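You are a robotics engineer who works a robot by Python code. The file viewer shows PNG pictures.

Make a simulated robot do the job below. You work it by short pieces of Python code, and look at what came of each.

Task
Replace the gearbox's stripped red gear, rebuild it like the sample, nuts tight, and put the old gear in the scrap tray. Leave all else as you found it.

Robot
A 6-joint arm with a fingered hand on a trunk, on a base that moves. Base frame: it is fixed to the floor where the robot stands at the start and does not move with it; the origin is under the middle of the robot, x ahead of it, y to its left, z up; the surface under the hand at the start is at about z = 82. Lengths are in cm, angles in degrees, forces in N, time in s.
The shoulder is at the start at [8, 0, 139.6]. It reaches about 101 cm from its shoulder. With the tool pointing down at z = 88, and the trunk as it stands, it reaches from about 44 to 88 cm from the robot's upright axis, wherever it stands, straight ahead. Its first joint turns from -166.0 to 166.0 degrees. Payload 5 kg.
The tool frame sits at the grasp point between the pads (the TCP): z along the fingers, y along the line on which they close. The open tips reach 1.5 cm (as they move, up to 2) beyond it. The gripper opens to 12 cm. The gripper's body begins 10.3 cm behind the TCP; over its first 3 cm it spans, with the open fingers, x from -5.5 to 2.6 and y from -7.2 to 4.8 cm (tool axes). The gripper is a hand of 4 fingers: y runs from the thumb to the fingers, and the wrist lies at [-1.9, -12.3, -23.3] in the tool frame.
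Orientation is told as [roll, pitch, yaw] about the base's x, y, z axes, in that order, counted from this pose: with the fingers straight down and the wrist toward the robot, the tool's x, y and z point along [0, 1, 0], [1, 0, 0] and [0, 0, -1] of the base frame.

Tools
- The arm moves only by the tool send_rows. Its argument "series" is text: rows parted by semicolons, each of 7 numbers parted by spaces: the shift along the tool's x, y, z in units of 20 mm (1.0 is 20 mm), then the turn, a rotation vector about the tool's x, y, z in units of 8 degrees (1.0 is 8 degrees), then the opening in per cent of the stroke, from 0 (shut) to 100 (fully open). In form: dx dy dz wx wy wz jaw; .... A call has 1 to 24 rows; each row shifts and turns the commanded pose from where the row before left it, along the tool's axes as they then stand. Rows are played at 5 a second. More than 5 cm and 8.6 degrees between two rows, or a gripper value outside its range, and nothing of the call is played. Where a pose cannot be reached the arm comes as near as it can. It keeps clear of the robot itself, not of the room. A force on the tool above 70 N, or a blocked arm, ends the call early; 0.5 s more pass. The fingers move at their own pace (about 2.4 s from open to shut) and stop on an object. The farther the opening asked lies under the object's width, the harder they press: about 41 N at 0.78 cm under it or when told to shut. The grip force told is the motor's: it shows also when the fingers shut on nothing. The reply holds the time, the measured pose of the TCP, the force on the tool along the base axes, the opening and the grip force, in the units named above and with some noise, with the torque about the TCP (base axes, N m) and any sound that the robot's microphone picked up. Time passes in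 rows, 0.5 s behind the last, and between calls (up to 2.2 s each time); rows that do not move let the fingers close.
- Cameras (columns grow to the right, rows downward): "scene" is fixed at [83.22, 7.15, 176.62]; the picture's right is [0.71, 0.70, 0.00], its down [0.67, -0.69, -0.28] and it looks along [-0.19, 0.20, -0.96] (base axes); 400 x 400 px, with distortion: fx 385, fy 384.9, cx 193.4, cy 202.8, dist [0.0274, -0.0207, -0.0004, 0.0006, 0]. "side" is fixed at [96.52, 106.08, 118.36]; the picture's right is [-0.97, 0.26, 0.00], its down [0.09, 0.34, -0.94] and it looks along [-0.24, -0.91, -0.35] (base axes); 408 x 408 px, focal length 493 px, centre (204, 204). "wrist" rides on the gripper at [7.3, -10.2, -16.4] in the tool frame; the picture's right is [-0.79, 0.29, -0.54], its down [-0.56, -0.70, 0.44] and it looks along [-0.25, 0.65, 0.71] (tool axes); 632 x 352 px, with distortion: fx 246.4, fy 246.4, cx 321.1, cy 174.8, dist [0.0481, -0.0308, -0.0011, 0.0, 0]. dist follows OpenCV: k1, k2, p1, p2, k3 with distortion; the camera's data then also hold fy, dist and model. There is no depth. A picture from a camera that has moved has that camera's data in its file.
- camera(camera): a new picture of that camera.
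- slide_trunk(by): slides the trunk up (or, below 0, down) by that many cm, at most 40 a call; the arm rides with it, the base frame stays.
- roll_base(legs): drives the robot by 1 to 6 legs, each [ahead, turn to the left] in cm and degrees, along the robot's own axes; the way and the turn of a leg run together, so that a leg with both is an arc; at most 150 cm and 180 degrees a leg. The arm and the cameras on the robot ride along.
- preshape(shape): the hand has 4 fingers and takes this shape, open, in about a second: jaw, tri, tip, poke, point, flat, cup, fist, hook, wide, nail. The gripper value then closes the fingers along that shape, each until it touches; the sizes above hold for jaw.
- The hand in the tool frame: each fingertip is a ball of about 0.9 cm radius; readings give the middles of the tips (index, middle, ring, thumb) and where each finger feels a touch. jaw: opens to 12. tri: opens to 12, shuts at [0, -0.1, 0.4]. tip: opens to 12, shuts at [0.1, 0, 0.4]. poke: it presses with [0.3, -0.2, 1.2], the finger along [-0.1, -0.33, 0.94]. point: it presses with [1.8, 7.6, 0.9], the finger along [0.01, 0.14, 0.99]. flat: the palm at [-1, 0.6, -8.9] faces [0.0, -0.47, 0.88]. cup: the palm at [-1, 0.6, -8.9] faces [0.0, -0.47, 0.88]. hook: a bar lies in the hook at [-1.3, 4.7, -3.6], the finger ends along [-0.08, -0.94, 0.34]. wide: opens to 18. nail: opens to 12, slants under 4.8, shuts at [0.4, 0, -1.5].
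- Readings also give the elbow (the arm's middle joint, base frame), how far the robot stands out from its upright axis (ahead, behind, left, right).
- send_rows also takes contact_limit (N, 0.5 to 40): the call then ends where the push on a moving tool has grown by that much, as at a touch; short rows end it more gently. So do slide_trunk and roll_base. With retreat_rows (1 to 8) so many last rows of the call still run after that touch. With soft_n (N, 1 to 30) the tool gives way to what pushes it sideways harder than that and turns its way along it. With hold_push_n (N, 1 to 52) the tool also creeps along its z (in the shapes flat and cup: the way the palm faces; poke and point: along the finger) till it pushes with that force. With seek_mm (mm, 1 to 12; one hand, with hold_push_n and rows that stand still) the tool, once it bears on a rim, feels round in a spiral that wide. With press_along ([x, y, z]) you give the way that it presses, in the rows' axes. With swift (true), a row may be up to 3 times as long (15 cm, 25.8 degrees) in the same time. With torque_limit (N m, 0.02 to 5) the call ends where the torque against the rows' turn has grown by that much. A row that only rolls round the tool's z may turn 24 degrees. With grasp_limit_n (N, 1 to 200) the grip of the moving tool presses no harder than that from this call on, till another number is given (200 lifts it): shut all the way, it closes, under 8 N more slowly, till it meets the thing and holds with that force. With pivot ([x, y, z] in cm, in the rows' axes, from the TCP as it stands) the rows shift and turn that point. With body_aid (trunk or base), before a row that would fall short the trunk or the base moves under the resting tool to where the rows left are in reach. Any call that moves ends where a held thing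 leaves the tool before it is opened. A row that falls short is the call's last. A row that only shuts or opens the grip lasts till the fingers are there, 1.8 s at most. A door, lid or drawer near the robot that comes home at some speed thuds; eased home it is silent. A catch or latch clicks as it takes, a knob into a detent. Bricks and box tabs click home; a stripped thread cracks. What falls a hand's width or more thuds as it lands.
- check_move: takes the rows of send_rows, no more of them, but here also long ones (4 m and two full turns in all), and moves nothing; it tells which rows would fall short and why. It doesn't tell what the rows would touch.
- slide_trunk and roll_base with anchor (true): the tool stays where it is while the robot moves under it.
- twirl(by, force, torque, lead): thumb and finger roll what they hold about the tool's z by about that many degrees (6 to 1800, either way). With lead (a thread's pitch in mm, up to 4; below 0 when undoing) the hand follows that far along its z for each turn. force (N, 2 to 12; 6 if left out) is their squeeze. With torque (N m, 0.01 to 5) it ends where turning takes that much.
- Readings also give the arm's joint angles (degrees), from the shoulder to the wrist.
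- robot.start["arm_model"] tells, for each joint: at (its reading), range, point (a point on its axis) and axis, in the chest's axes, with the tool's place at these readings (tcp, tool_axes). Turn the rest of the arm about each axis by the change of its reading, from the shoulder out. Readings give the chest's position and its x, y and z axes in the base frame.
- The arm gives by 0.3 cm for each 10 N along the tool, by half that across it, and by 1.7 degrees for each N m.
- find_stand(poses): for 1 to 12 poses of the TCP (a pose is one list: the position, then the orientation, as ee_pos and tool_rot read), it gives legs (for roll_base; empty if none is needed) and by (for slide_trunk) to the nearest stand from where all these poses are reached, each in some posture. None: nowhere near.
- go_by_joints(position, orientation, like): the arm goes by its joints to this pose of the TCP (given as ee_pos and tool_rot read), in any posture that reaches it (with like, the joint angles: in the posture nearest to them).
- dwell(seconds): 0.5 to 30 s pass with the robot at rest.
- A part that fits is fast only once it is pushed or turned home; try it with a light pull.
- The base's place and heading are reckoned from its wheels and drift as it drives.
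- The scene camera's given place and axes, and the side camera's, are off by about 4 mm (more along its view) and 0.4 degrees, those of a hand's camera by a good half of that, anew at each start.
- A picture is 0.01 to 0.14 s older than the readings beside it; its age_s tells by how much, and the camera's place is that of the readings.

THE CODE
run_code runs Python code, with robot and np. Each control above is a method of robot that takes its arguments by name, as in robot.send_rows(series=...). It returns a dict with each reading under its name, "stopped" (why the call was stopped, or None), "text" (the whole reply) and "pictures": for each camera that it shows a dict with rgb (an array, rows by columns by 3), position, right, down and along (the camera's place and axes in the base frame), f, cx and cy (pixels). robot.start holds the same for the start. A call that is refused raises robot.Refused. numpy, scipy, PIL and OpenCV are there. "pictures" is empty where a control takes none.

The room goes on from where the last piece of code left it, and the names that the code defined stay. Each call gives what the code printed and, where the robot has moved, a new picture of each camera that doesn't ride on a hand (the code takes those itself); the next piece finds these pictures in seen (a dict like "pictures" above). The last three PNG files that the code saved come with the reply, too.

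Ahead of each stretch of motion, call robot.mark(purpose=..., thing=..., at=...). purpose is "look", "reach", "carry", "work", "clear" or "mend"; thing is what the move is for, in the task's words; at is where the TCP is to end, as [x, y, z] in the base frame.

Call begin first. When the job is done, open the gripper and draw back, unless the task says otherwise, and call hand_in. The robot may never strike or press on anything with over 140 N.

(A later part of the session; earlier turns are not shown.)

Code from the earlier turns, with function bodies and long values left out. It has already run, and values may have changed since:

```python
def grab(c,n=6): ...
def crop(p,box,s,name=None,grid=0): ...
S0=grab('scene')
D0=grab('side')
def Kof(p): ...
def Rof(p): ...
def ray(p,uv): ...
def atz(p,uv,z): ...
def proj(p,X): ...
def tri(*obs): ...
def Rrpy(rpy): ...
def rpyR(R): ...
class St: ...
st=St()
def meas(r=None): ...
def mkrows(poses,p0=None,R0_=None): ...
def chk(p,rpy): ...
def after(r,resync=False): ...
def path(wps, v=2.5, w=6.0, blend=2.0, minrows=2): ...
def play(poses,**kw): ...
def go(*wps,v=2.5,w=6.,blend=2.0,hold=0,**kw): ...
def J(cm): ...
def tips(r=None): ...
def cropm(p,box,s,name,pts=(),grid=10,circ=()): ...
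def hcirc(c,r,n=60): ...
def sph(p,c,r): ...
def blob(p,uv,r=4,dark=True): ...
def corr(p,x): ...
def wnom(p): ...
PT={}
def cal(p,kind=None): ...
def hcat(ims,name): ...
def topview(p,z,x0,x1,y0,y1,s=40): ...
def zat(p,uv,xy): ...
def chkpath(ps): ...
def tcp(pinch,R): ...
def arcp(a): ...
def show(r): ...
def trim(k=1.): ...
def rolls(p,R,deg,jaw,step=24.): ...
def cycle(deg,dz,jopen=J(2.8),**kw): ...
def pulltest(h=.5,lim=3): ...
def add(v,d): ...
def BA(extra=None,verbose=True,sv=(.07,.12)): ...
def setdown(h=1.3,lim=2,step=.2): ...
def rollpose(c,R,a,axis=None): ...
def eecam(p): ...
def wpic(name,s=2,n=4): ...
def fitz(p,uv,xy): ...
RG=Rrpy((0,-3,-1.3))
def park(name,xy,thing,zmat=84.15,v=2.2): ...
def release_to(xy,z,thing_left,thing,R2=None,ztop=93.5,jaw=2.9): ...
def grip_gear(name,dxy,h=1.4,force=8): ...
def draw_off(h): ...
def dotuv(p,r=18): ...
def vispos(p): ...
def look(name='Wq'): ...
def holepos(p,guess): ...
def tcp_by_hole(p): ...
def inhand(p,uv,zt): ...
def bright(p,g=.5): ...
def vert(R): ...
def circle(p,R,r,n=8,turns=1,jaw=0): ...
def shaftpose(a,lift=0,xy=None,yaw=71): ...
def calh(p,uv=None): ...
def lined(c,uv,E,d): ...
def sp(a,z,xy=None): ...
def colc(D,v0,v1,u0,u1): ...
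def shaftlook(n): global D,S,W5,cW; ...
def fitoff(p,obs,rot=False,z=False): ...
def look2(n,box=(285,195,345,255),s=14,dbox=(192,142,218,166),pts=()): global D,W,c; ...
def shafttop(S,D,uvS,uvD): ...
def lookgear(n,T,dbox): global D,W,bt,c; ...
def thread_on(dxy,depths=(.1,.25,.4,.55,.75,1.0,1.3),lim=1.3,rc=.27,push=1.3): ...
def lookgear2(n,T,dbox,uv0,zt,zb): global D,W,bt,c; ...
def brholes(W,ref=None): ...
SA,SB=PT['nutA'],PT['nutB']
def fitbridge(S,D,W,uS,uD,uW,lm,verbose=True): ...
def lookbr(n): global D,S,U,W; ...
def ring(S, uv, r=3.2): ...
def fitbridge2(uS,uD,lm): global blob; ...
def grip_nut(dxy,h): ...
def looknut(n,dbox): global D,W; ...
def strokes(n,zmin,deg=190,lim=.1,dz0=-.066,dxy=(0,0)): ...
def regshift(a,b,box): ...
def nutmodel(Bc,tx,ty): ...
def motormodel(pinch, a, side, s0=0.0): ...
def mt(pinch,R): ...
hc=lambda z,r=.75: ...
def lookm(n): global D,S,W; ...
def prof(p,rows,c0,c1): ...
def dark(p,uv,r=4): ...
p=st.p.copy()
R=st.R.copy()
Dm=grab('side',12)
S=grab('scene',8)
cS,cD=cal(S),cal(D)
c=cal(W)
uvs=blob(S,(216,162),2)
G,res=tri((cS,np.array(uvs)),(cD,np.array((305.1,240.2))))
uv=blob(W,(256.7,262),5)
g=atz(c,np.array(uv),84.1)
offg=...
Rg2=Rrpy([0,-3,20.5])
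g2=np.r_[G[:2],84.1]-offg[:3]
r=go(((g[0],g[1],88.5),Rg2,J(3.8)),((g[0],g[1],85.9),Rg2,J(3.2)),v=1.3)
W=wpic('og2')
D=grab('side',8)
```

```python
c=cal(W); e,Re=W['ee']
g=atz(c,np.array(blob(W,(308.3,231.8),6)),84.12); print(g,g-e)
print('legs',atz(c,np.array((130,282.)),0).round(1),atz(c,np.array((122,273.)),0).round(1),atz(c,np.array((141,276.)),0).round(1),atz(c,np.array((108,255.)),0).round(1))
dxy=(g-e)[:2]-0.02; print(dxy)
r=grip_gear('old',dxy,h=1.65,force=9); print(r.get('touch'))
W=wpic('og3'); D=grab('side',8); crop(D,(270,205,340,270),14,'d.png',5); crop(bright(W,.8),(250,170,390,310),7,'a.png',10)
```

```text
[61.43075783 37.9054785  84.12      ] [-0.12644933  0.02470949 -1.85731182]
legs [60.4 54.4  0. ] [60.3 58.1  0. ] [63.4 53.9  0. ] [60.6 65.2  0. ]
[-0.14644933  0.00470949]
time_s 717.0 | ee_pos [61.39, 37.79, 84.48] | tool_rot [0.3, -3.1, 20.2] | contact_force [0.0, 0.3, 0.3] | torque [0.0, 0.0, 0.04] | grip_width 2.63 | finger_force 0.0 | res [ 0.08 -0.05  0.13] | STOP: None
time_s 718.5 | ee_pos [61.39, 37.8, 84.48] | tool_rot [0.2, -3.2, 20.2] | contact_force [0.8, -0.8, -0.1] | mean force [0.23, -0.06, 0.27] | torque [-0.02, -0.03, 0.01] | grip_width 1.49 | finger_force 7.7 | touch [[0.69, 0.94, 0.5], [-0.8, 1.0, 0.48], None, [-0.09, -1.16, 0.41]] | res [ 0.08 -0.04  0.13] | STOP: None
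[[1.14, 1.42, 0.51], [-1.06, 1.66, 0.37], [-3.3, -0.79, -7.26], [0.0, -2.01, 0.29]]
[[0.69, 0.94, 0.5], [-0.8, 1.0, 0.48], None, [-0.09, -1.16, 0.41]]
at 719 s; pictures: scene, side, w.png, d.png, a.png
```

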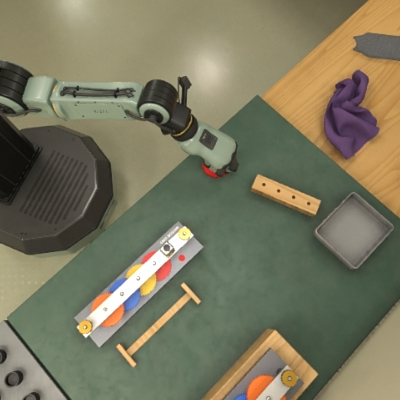

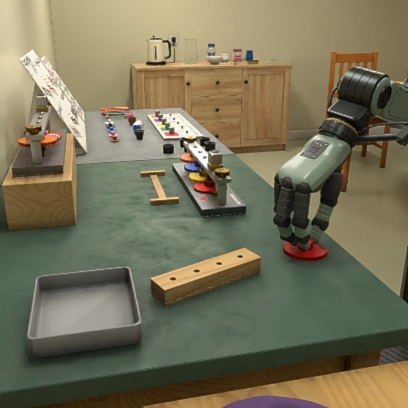

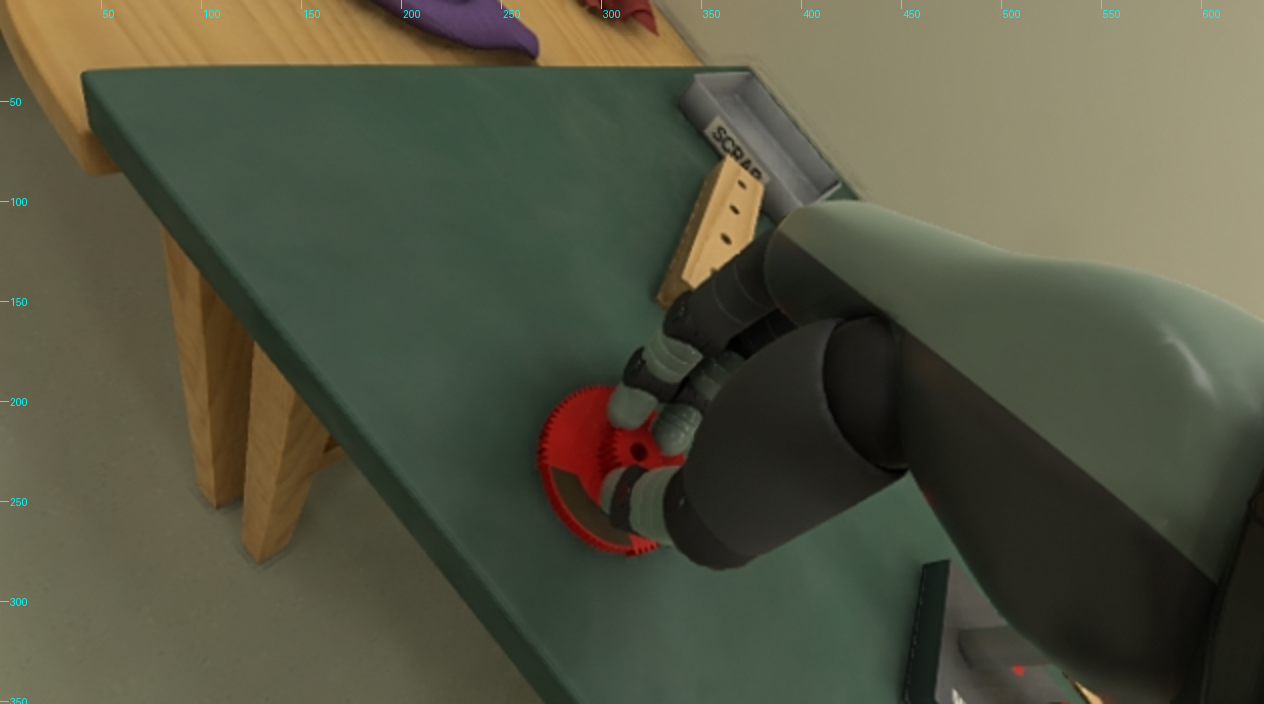

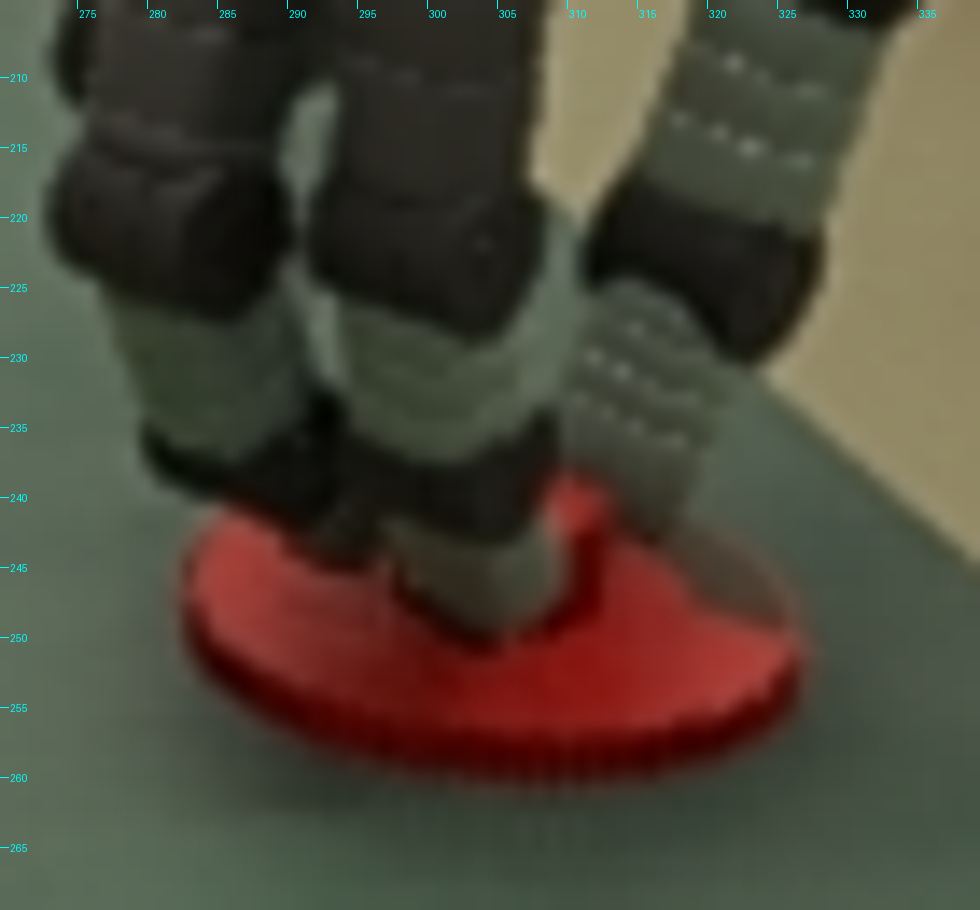

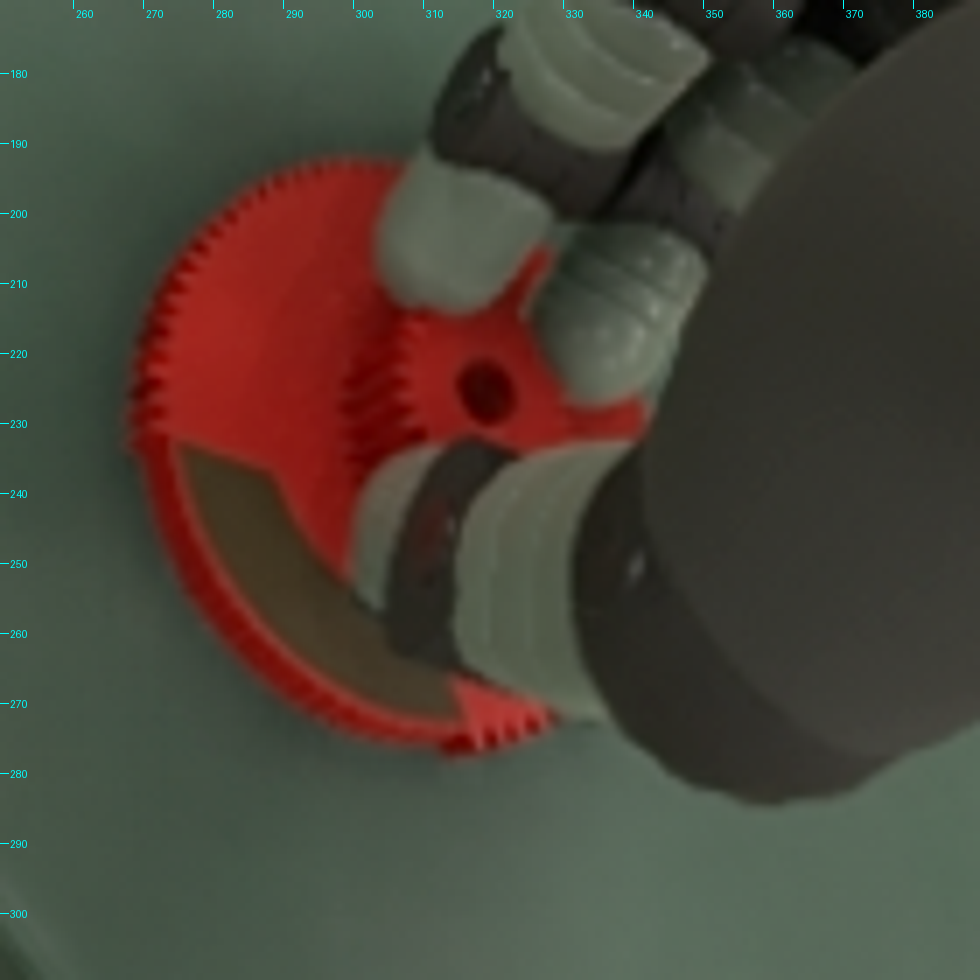

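```python
robot.mark(purpose='carry',thing='old gear',at=[97.3,48.2,84.7])
p=st.p.copy(); R=st.R.copy()
r=go((p+[0,0,2.5],R,0),(p+[1.5,.4,5.5],R,0),v=1.2,blend=1.2)
print(r.get('touch'))
assert r['grip_width']>1.2 and not r['stopped']
r=after(robot.roll_base(legs=[[25,0]]),resync=True); print(r['text'])
W=wpic('og4'); D=grab('side',8); S=grab('scene',8)
```

```text
time_s 720.3 | ee_pos [62.97, 38.2, 89.77] | tool_rot [0.2, -3.1, 20.2] | contact_force [-0.5, -0.4, -0.9] | torque [0.03, 0.02, 0.02] | grip_width 1.45 | finger_force 8.2 | touch [[0.72, 1.09, 0.56], [-0.69, 1.0, 0.52], None, [0.03, -1.14, 0.41]] | res [ 0.16 -0.04 -0.08] | STOP: None
[[0.72, 1.09, 0.56], [-0.69, 1.0, 0.52], None, [0.03, -1.14, 0.41]]
time_s 722.9 | ee_pos [86.57, 47.47, 89.88] | tool_rot [0.0, -3.1, 20.5] | contact_force [-0.4, 1.3, -0.4] | torque [0.02, 0.02, 0.0] | grip_width 1.45 | finger_force 8.1 | touch [[0.71, 0.91, 0.54], [-0.69, 1.02, 0.55], None, [-0.03, -1.09, 0.4]] | res [0. 0. 0.] | STOP: None
time_s: 722.9
ee_pos: [86.57, 47.47, 89.88]
tool_rot: [0.0, -3.1, 20.5]
contact_force: [-0.4, 1.3, -0.4]
torque: [0.02, 0.02, 0.0]
grip_width: 1.45
finger_force: 8.1
shape: tri
fingertips: [[1.17, 1.47, 0.51], [-1.06, 1.66, 0.37], [-3.33, -0.54, -7.8], [-0.01, -1.85, 0.24]]
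touch: [[0.71, 0.91, 0.54], [-0.69, 1.02, 0.55], -, [-0.03, -1.09, 0.4]]
joint angles: [-11.9, 22.1, 0.0, 90.2, -8.6, -73.3, 12.4]
elbow: [47.24, 23.01, 103.14]
trunk travel left (down, up): [-67.3, 16.7]
robot x, y, heading: [23.61, 9.66, 21.6]
stands out: [78.4, 29.6, 33.8, 33.8]
chest position: [23.72, 9.42, 139.36]
chest axes: [[0.9299, 0.3678, 0.0006], [-0.3678, 0.9299, 0.0], [-0.0006, -0.0002, 1.0]]
at 723 s; pictures: scene, side, w.png
```

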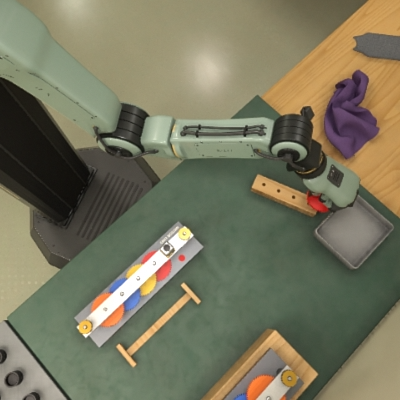

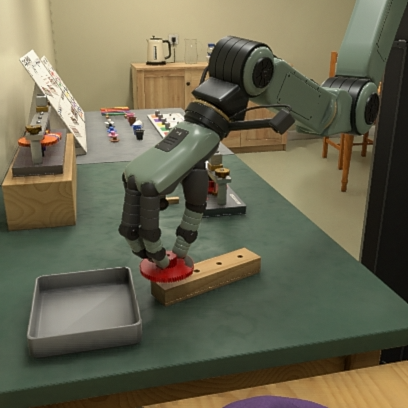

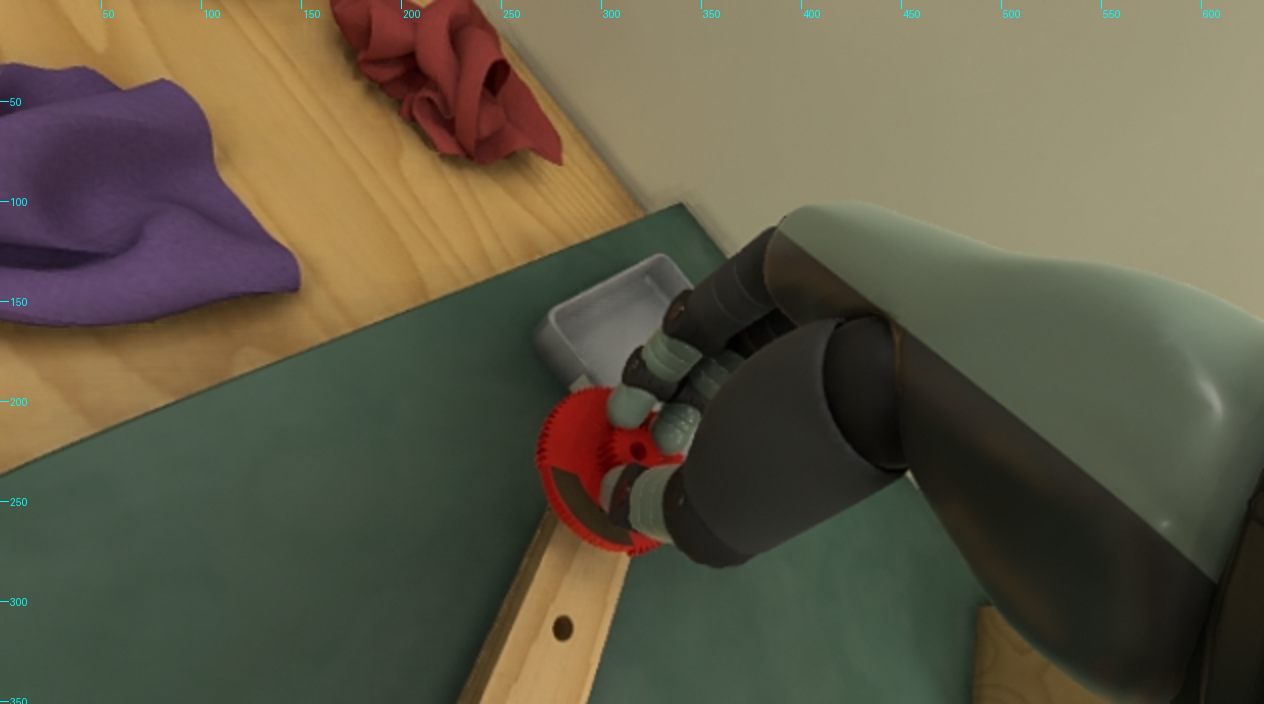

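```python
c=cal(W); uv=blob(W,(281,313.5),9); print(atz(c,np.array(uv),84.6),PT['h2'],PT['h3'])
print(atz(c,np.array((272.5,156.)),84.8),atz(c,np.array((331,126.)),84.8), 'table corner',atz(c,np.array((340,101.)),82.15))
o=PT['h2']-atz(c,np.array(uv),84.6); o[2]=0; print('off',o)
T=np.array([97.1,49.0,0])-o; R=Rg2
ps=path([((T[0]-1,T[1],89.6),R,0),((T[0],T[1],87.5),R,0),((T[0],T[1],85.6),R,0)],v=1.8,blend=1.5)
print(T,len(ps),chkpath(ps+[(np.array([T[0],T[1],84.3]),R,0),(np.array([T[0],T[1],91]),R,0)]))
```

```text
[81.70358073 44.02014295 84.6       ] [77.64122726 43.75292687 84.59748865] [81.41611647 45.13512335 84.59897344]
[91.75585968 55.62696998 84.8       ] [104.42967826  55.17787265  84.8       ] table corner [116.17882827  59.04143583  82.15      ]
off [-4.06235347 -0.26721608  0.        ]
[101.16235347  49.26721608   0.        ] 12 every row is in reach
at 723 s; pictures: scene, side
```

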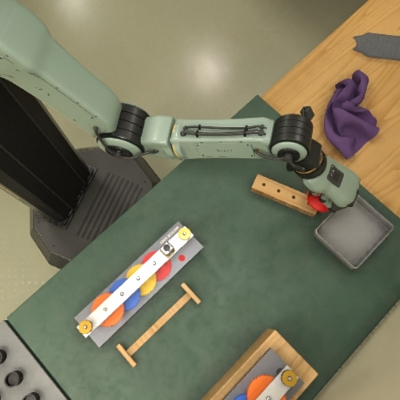

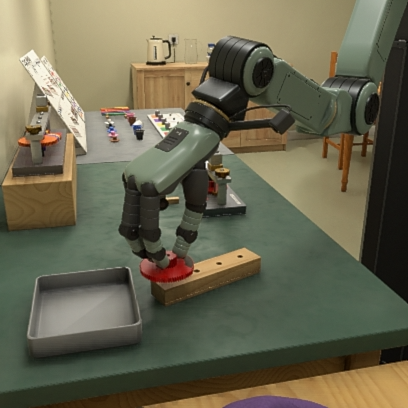

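```python
T=np.array([97.4,47.9])
r=go(((T[0]-.6,T[1],89.6),R,0),((T[0],T[1],87.5),R,0),((T[0],T[1],85.5),R,0),v=1.8,blend=1.5)
assert not r['stopped']
r=setdown(h=1.4,lim=2,step=.2)
W=wpic('og5'); D=grab('side',8); crop(D,(15,230,175,365),7,'d.png',10)
```

```text
time_s 725.3 | ee_pos [97.25, 48.12, 85.54] | tool_rot [0.1, -2.9, 20.6] | contact_force [-0.1, 0.0, -0.4] | torque [-0.02, 0.05, -0.04] | grip_width 1.41 | finger_force 9.0 | touch [[0.82, 0.95, 0.6], [-0.67, 1.02, 0.47], None, [-0.05, -1.08, 0.36]] | res [-0.15  0.22  0.04] | STOP: None
time_s 726.8 | ee_pos [97.25, 47.95, 84.8] | tool_rot [0.0, -3.1, 20.5] | contact_force [0.0, 0.5, -0.1] | torque [0.01, 0.01, 0.01] | grip_width 1.4 | finger_force 9.5 | touch [[0.7, 1.01, 0.52], [-0.7, 0.97, 0.51], None, [0.08, -1.14, 0.35]] | res [0. 0. 0.] | STOP: stopped in row 5: the force on the tool changed by as much as was asked; the commanded pose now lies on the row's line, as far along as the tool got
at 727 s; pictures: scene, side, w.png, d.png
```

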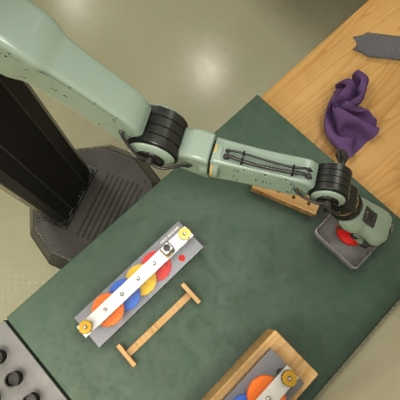

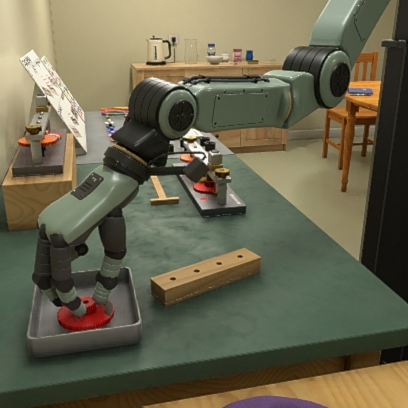

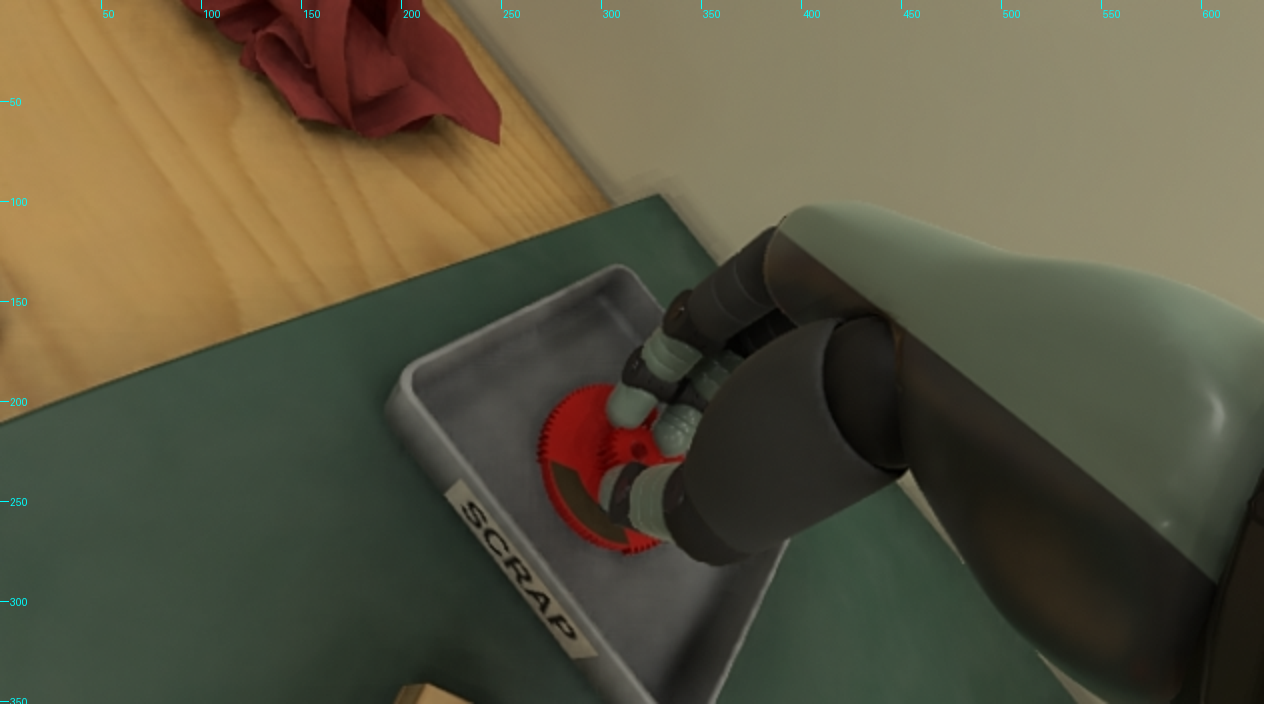

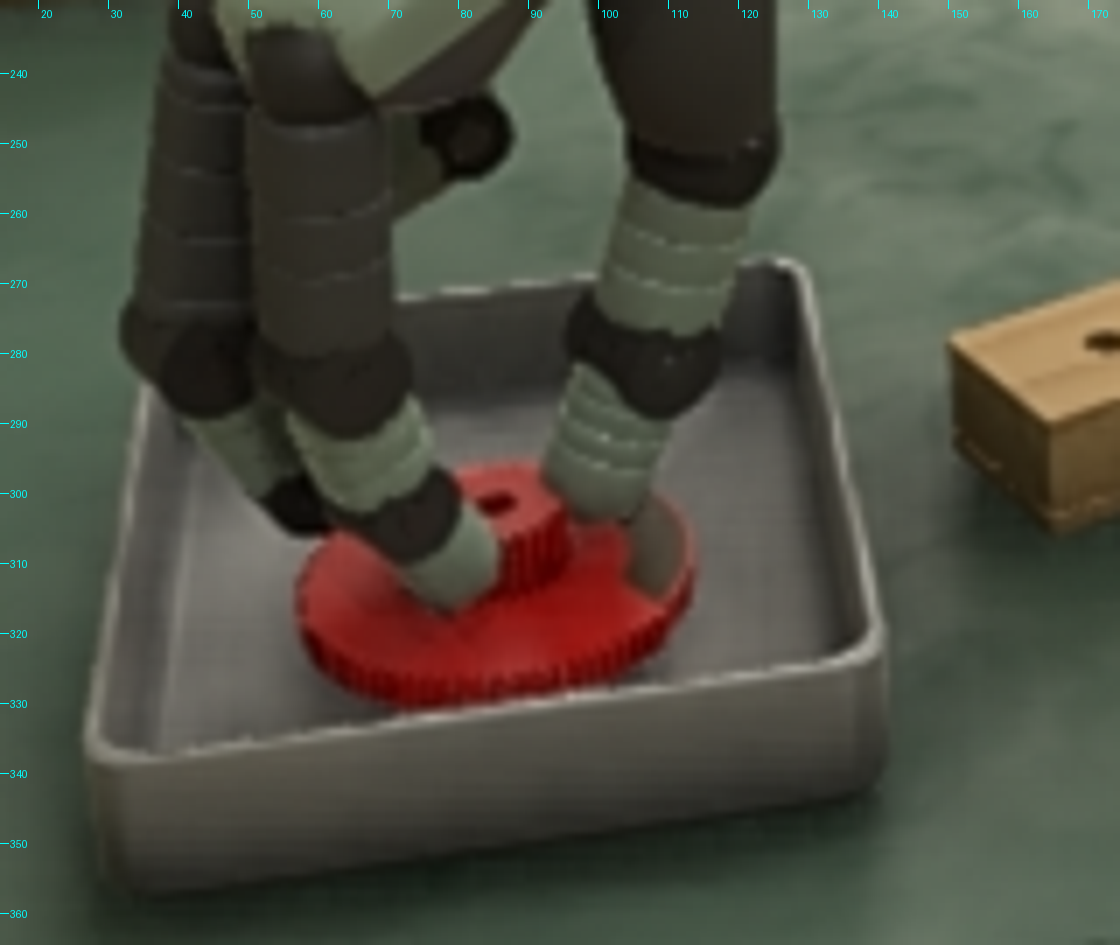

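```python
p=st.p.copy(); R=st.R.copy()
robot.mark(purpose='clear',thing='old gear',at=[78,42,103])
r=play([(p,R,J(3.1))])
r=go((p+[0,0,4],R,J(3.3)),(p+[-5,-1.5,10],R,J(6)),((78,42,103),R,J(9)),v=2.6,blend=2.0)
W=wpic('end'); D=grab('side',12); S=grab('scene',12)
hcat([crop(S0,(0,0,400,400),2,None,50),crop(S,(0,0,400,400),2,None,50)],'s.png')
hcat([crop(D0,(0,0,408,408),2,None,50),crop(D,(0,0,408,408),2,None,50)],'d.png')
```

```text
time_s 728.5 | ee_pos [97.26, 47.94, 84.79] | tool_rot [0.0, -2.9, 20.6] | contact_force [-0.2, 0.3, -0.4] | mean force [0.04, -0.19, 0.1] | torque [0.01, -0.02, 0.0] | grip_width 3.1 | finger_force 0.1 | res [ 0.01 -0.01 -0.01] | STOP: None
time_s 731.6 | ee_pos [78.18, 42.01, 103.0] | tool_rot [0.0, -3.1, 20.6] | contact_force [-0.2, -0.4, -0.8] | torque [-0.03, -0.03, 0.0] | grip_width 8.91 | finger_force 0.1 | res [0.18 0.01 0.  ] | STOP: None
at 732 s; pictures: scene, side, w.png, s.png, d.png
```

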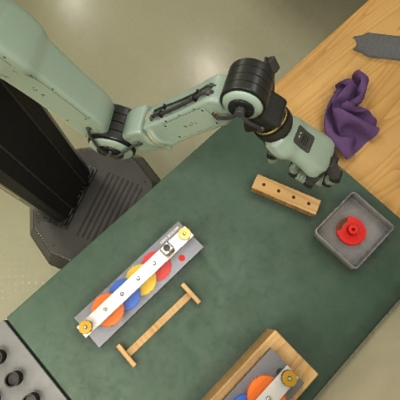

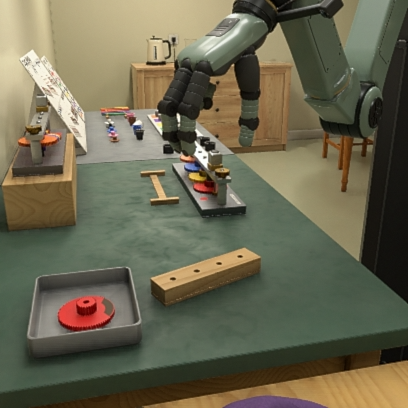

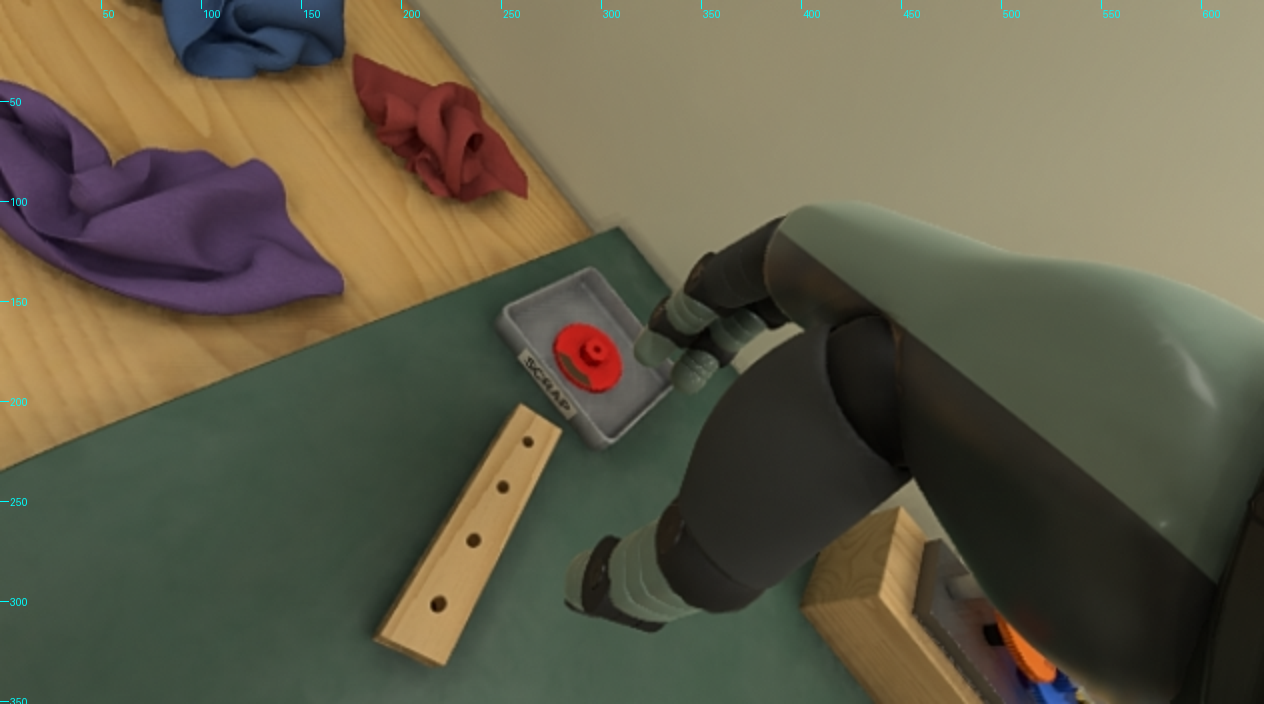

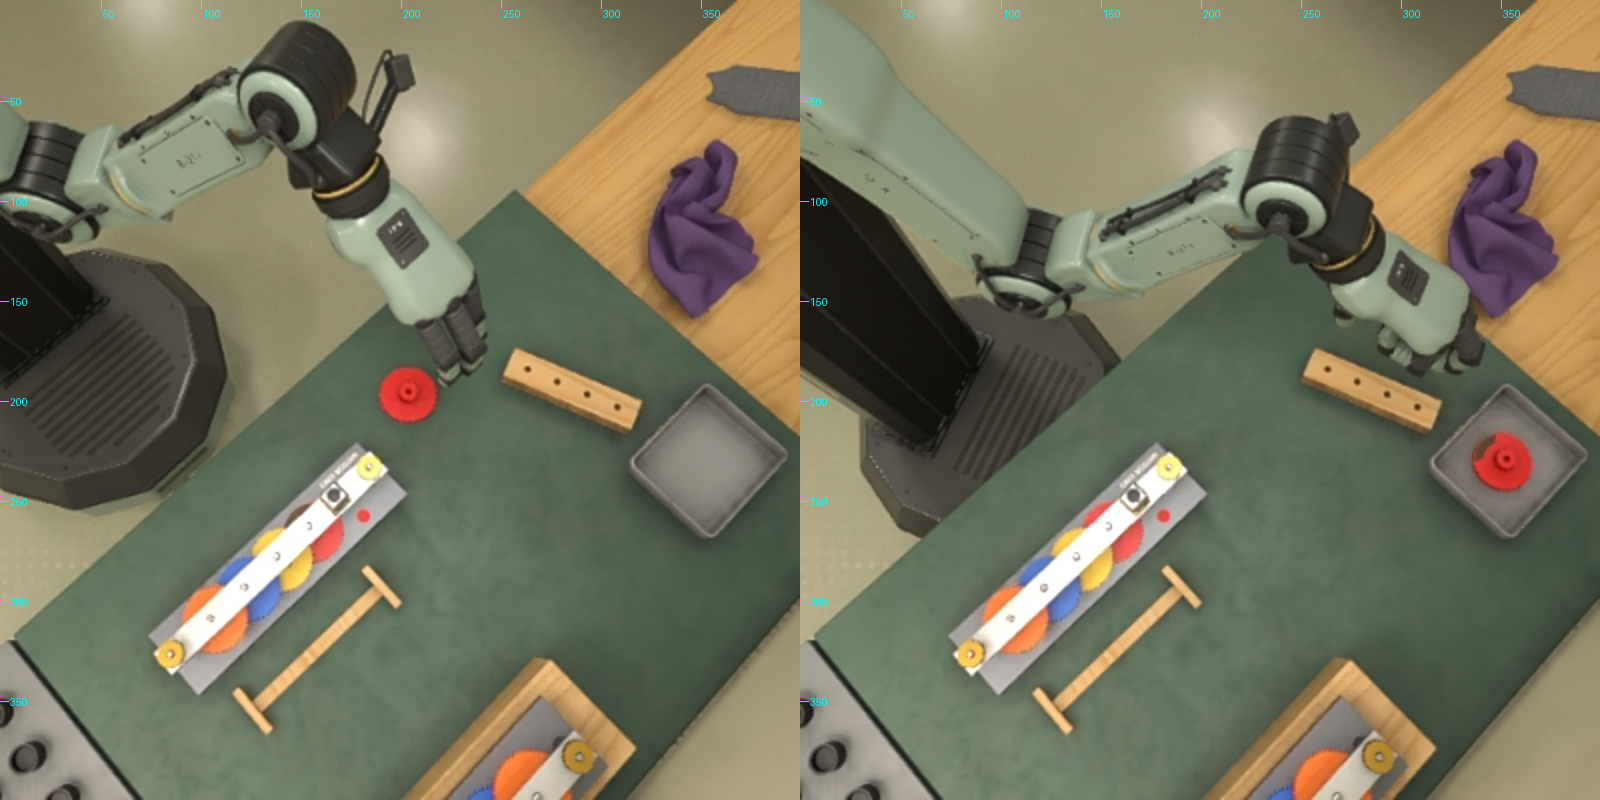

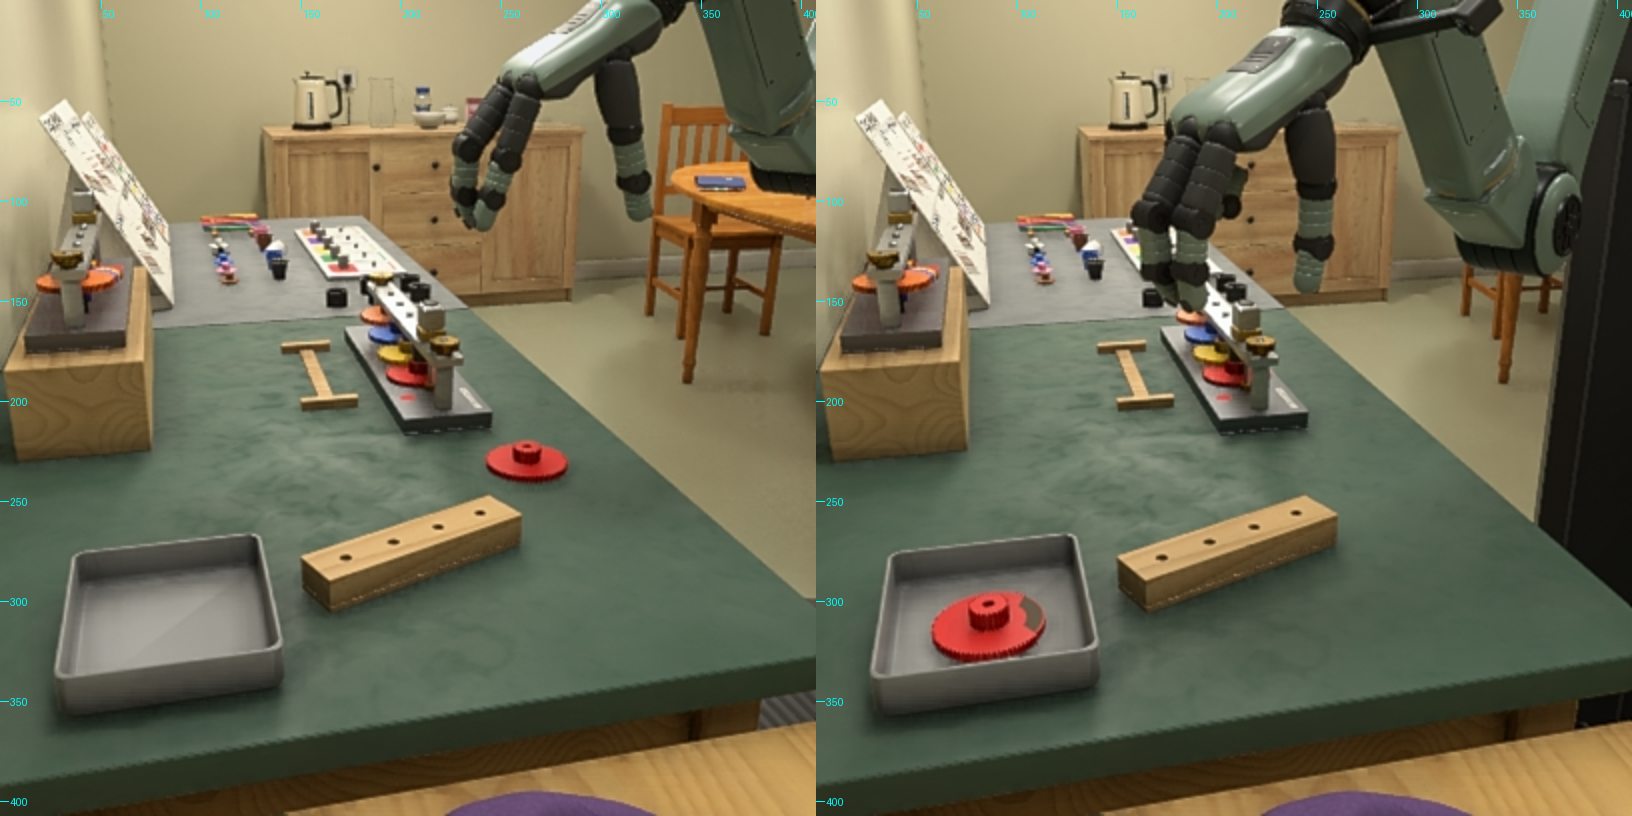

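Request:
hand_in()

```text
Handed in.
```

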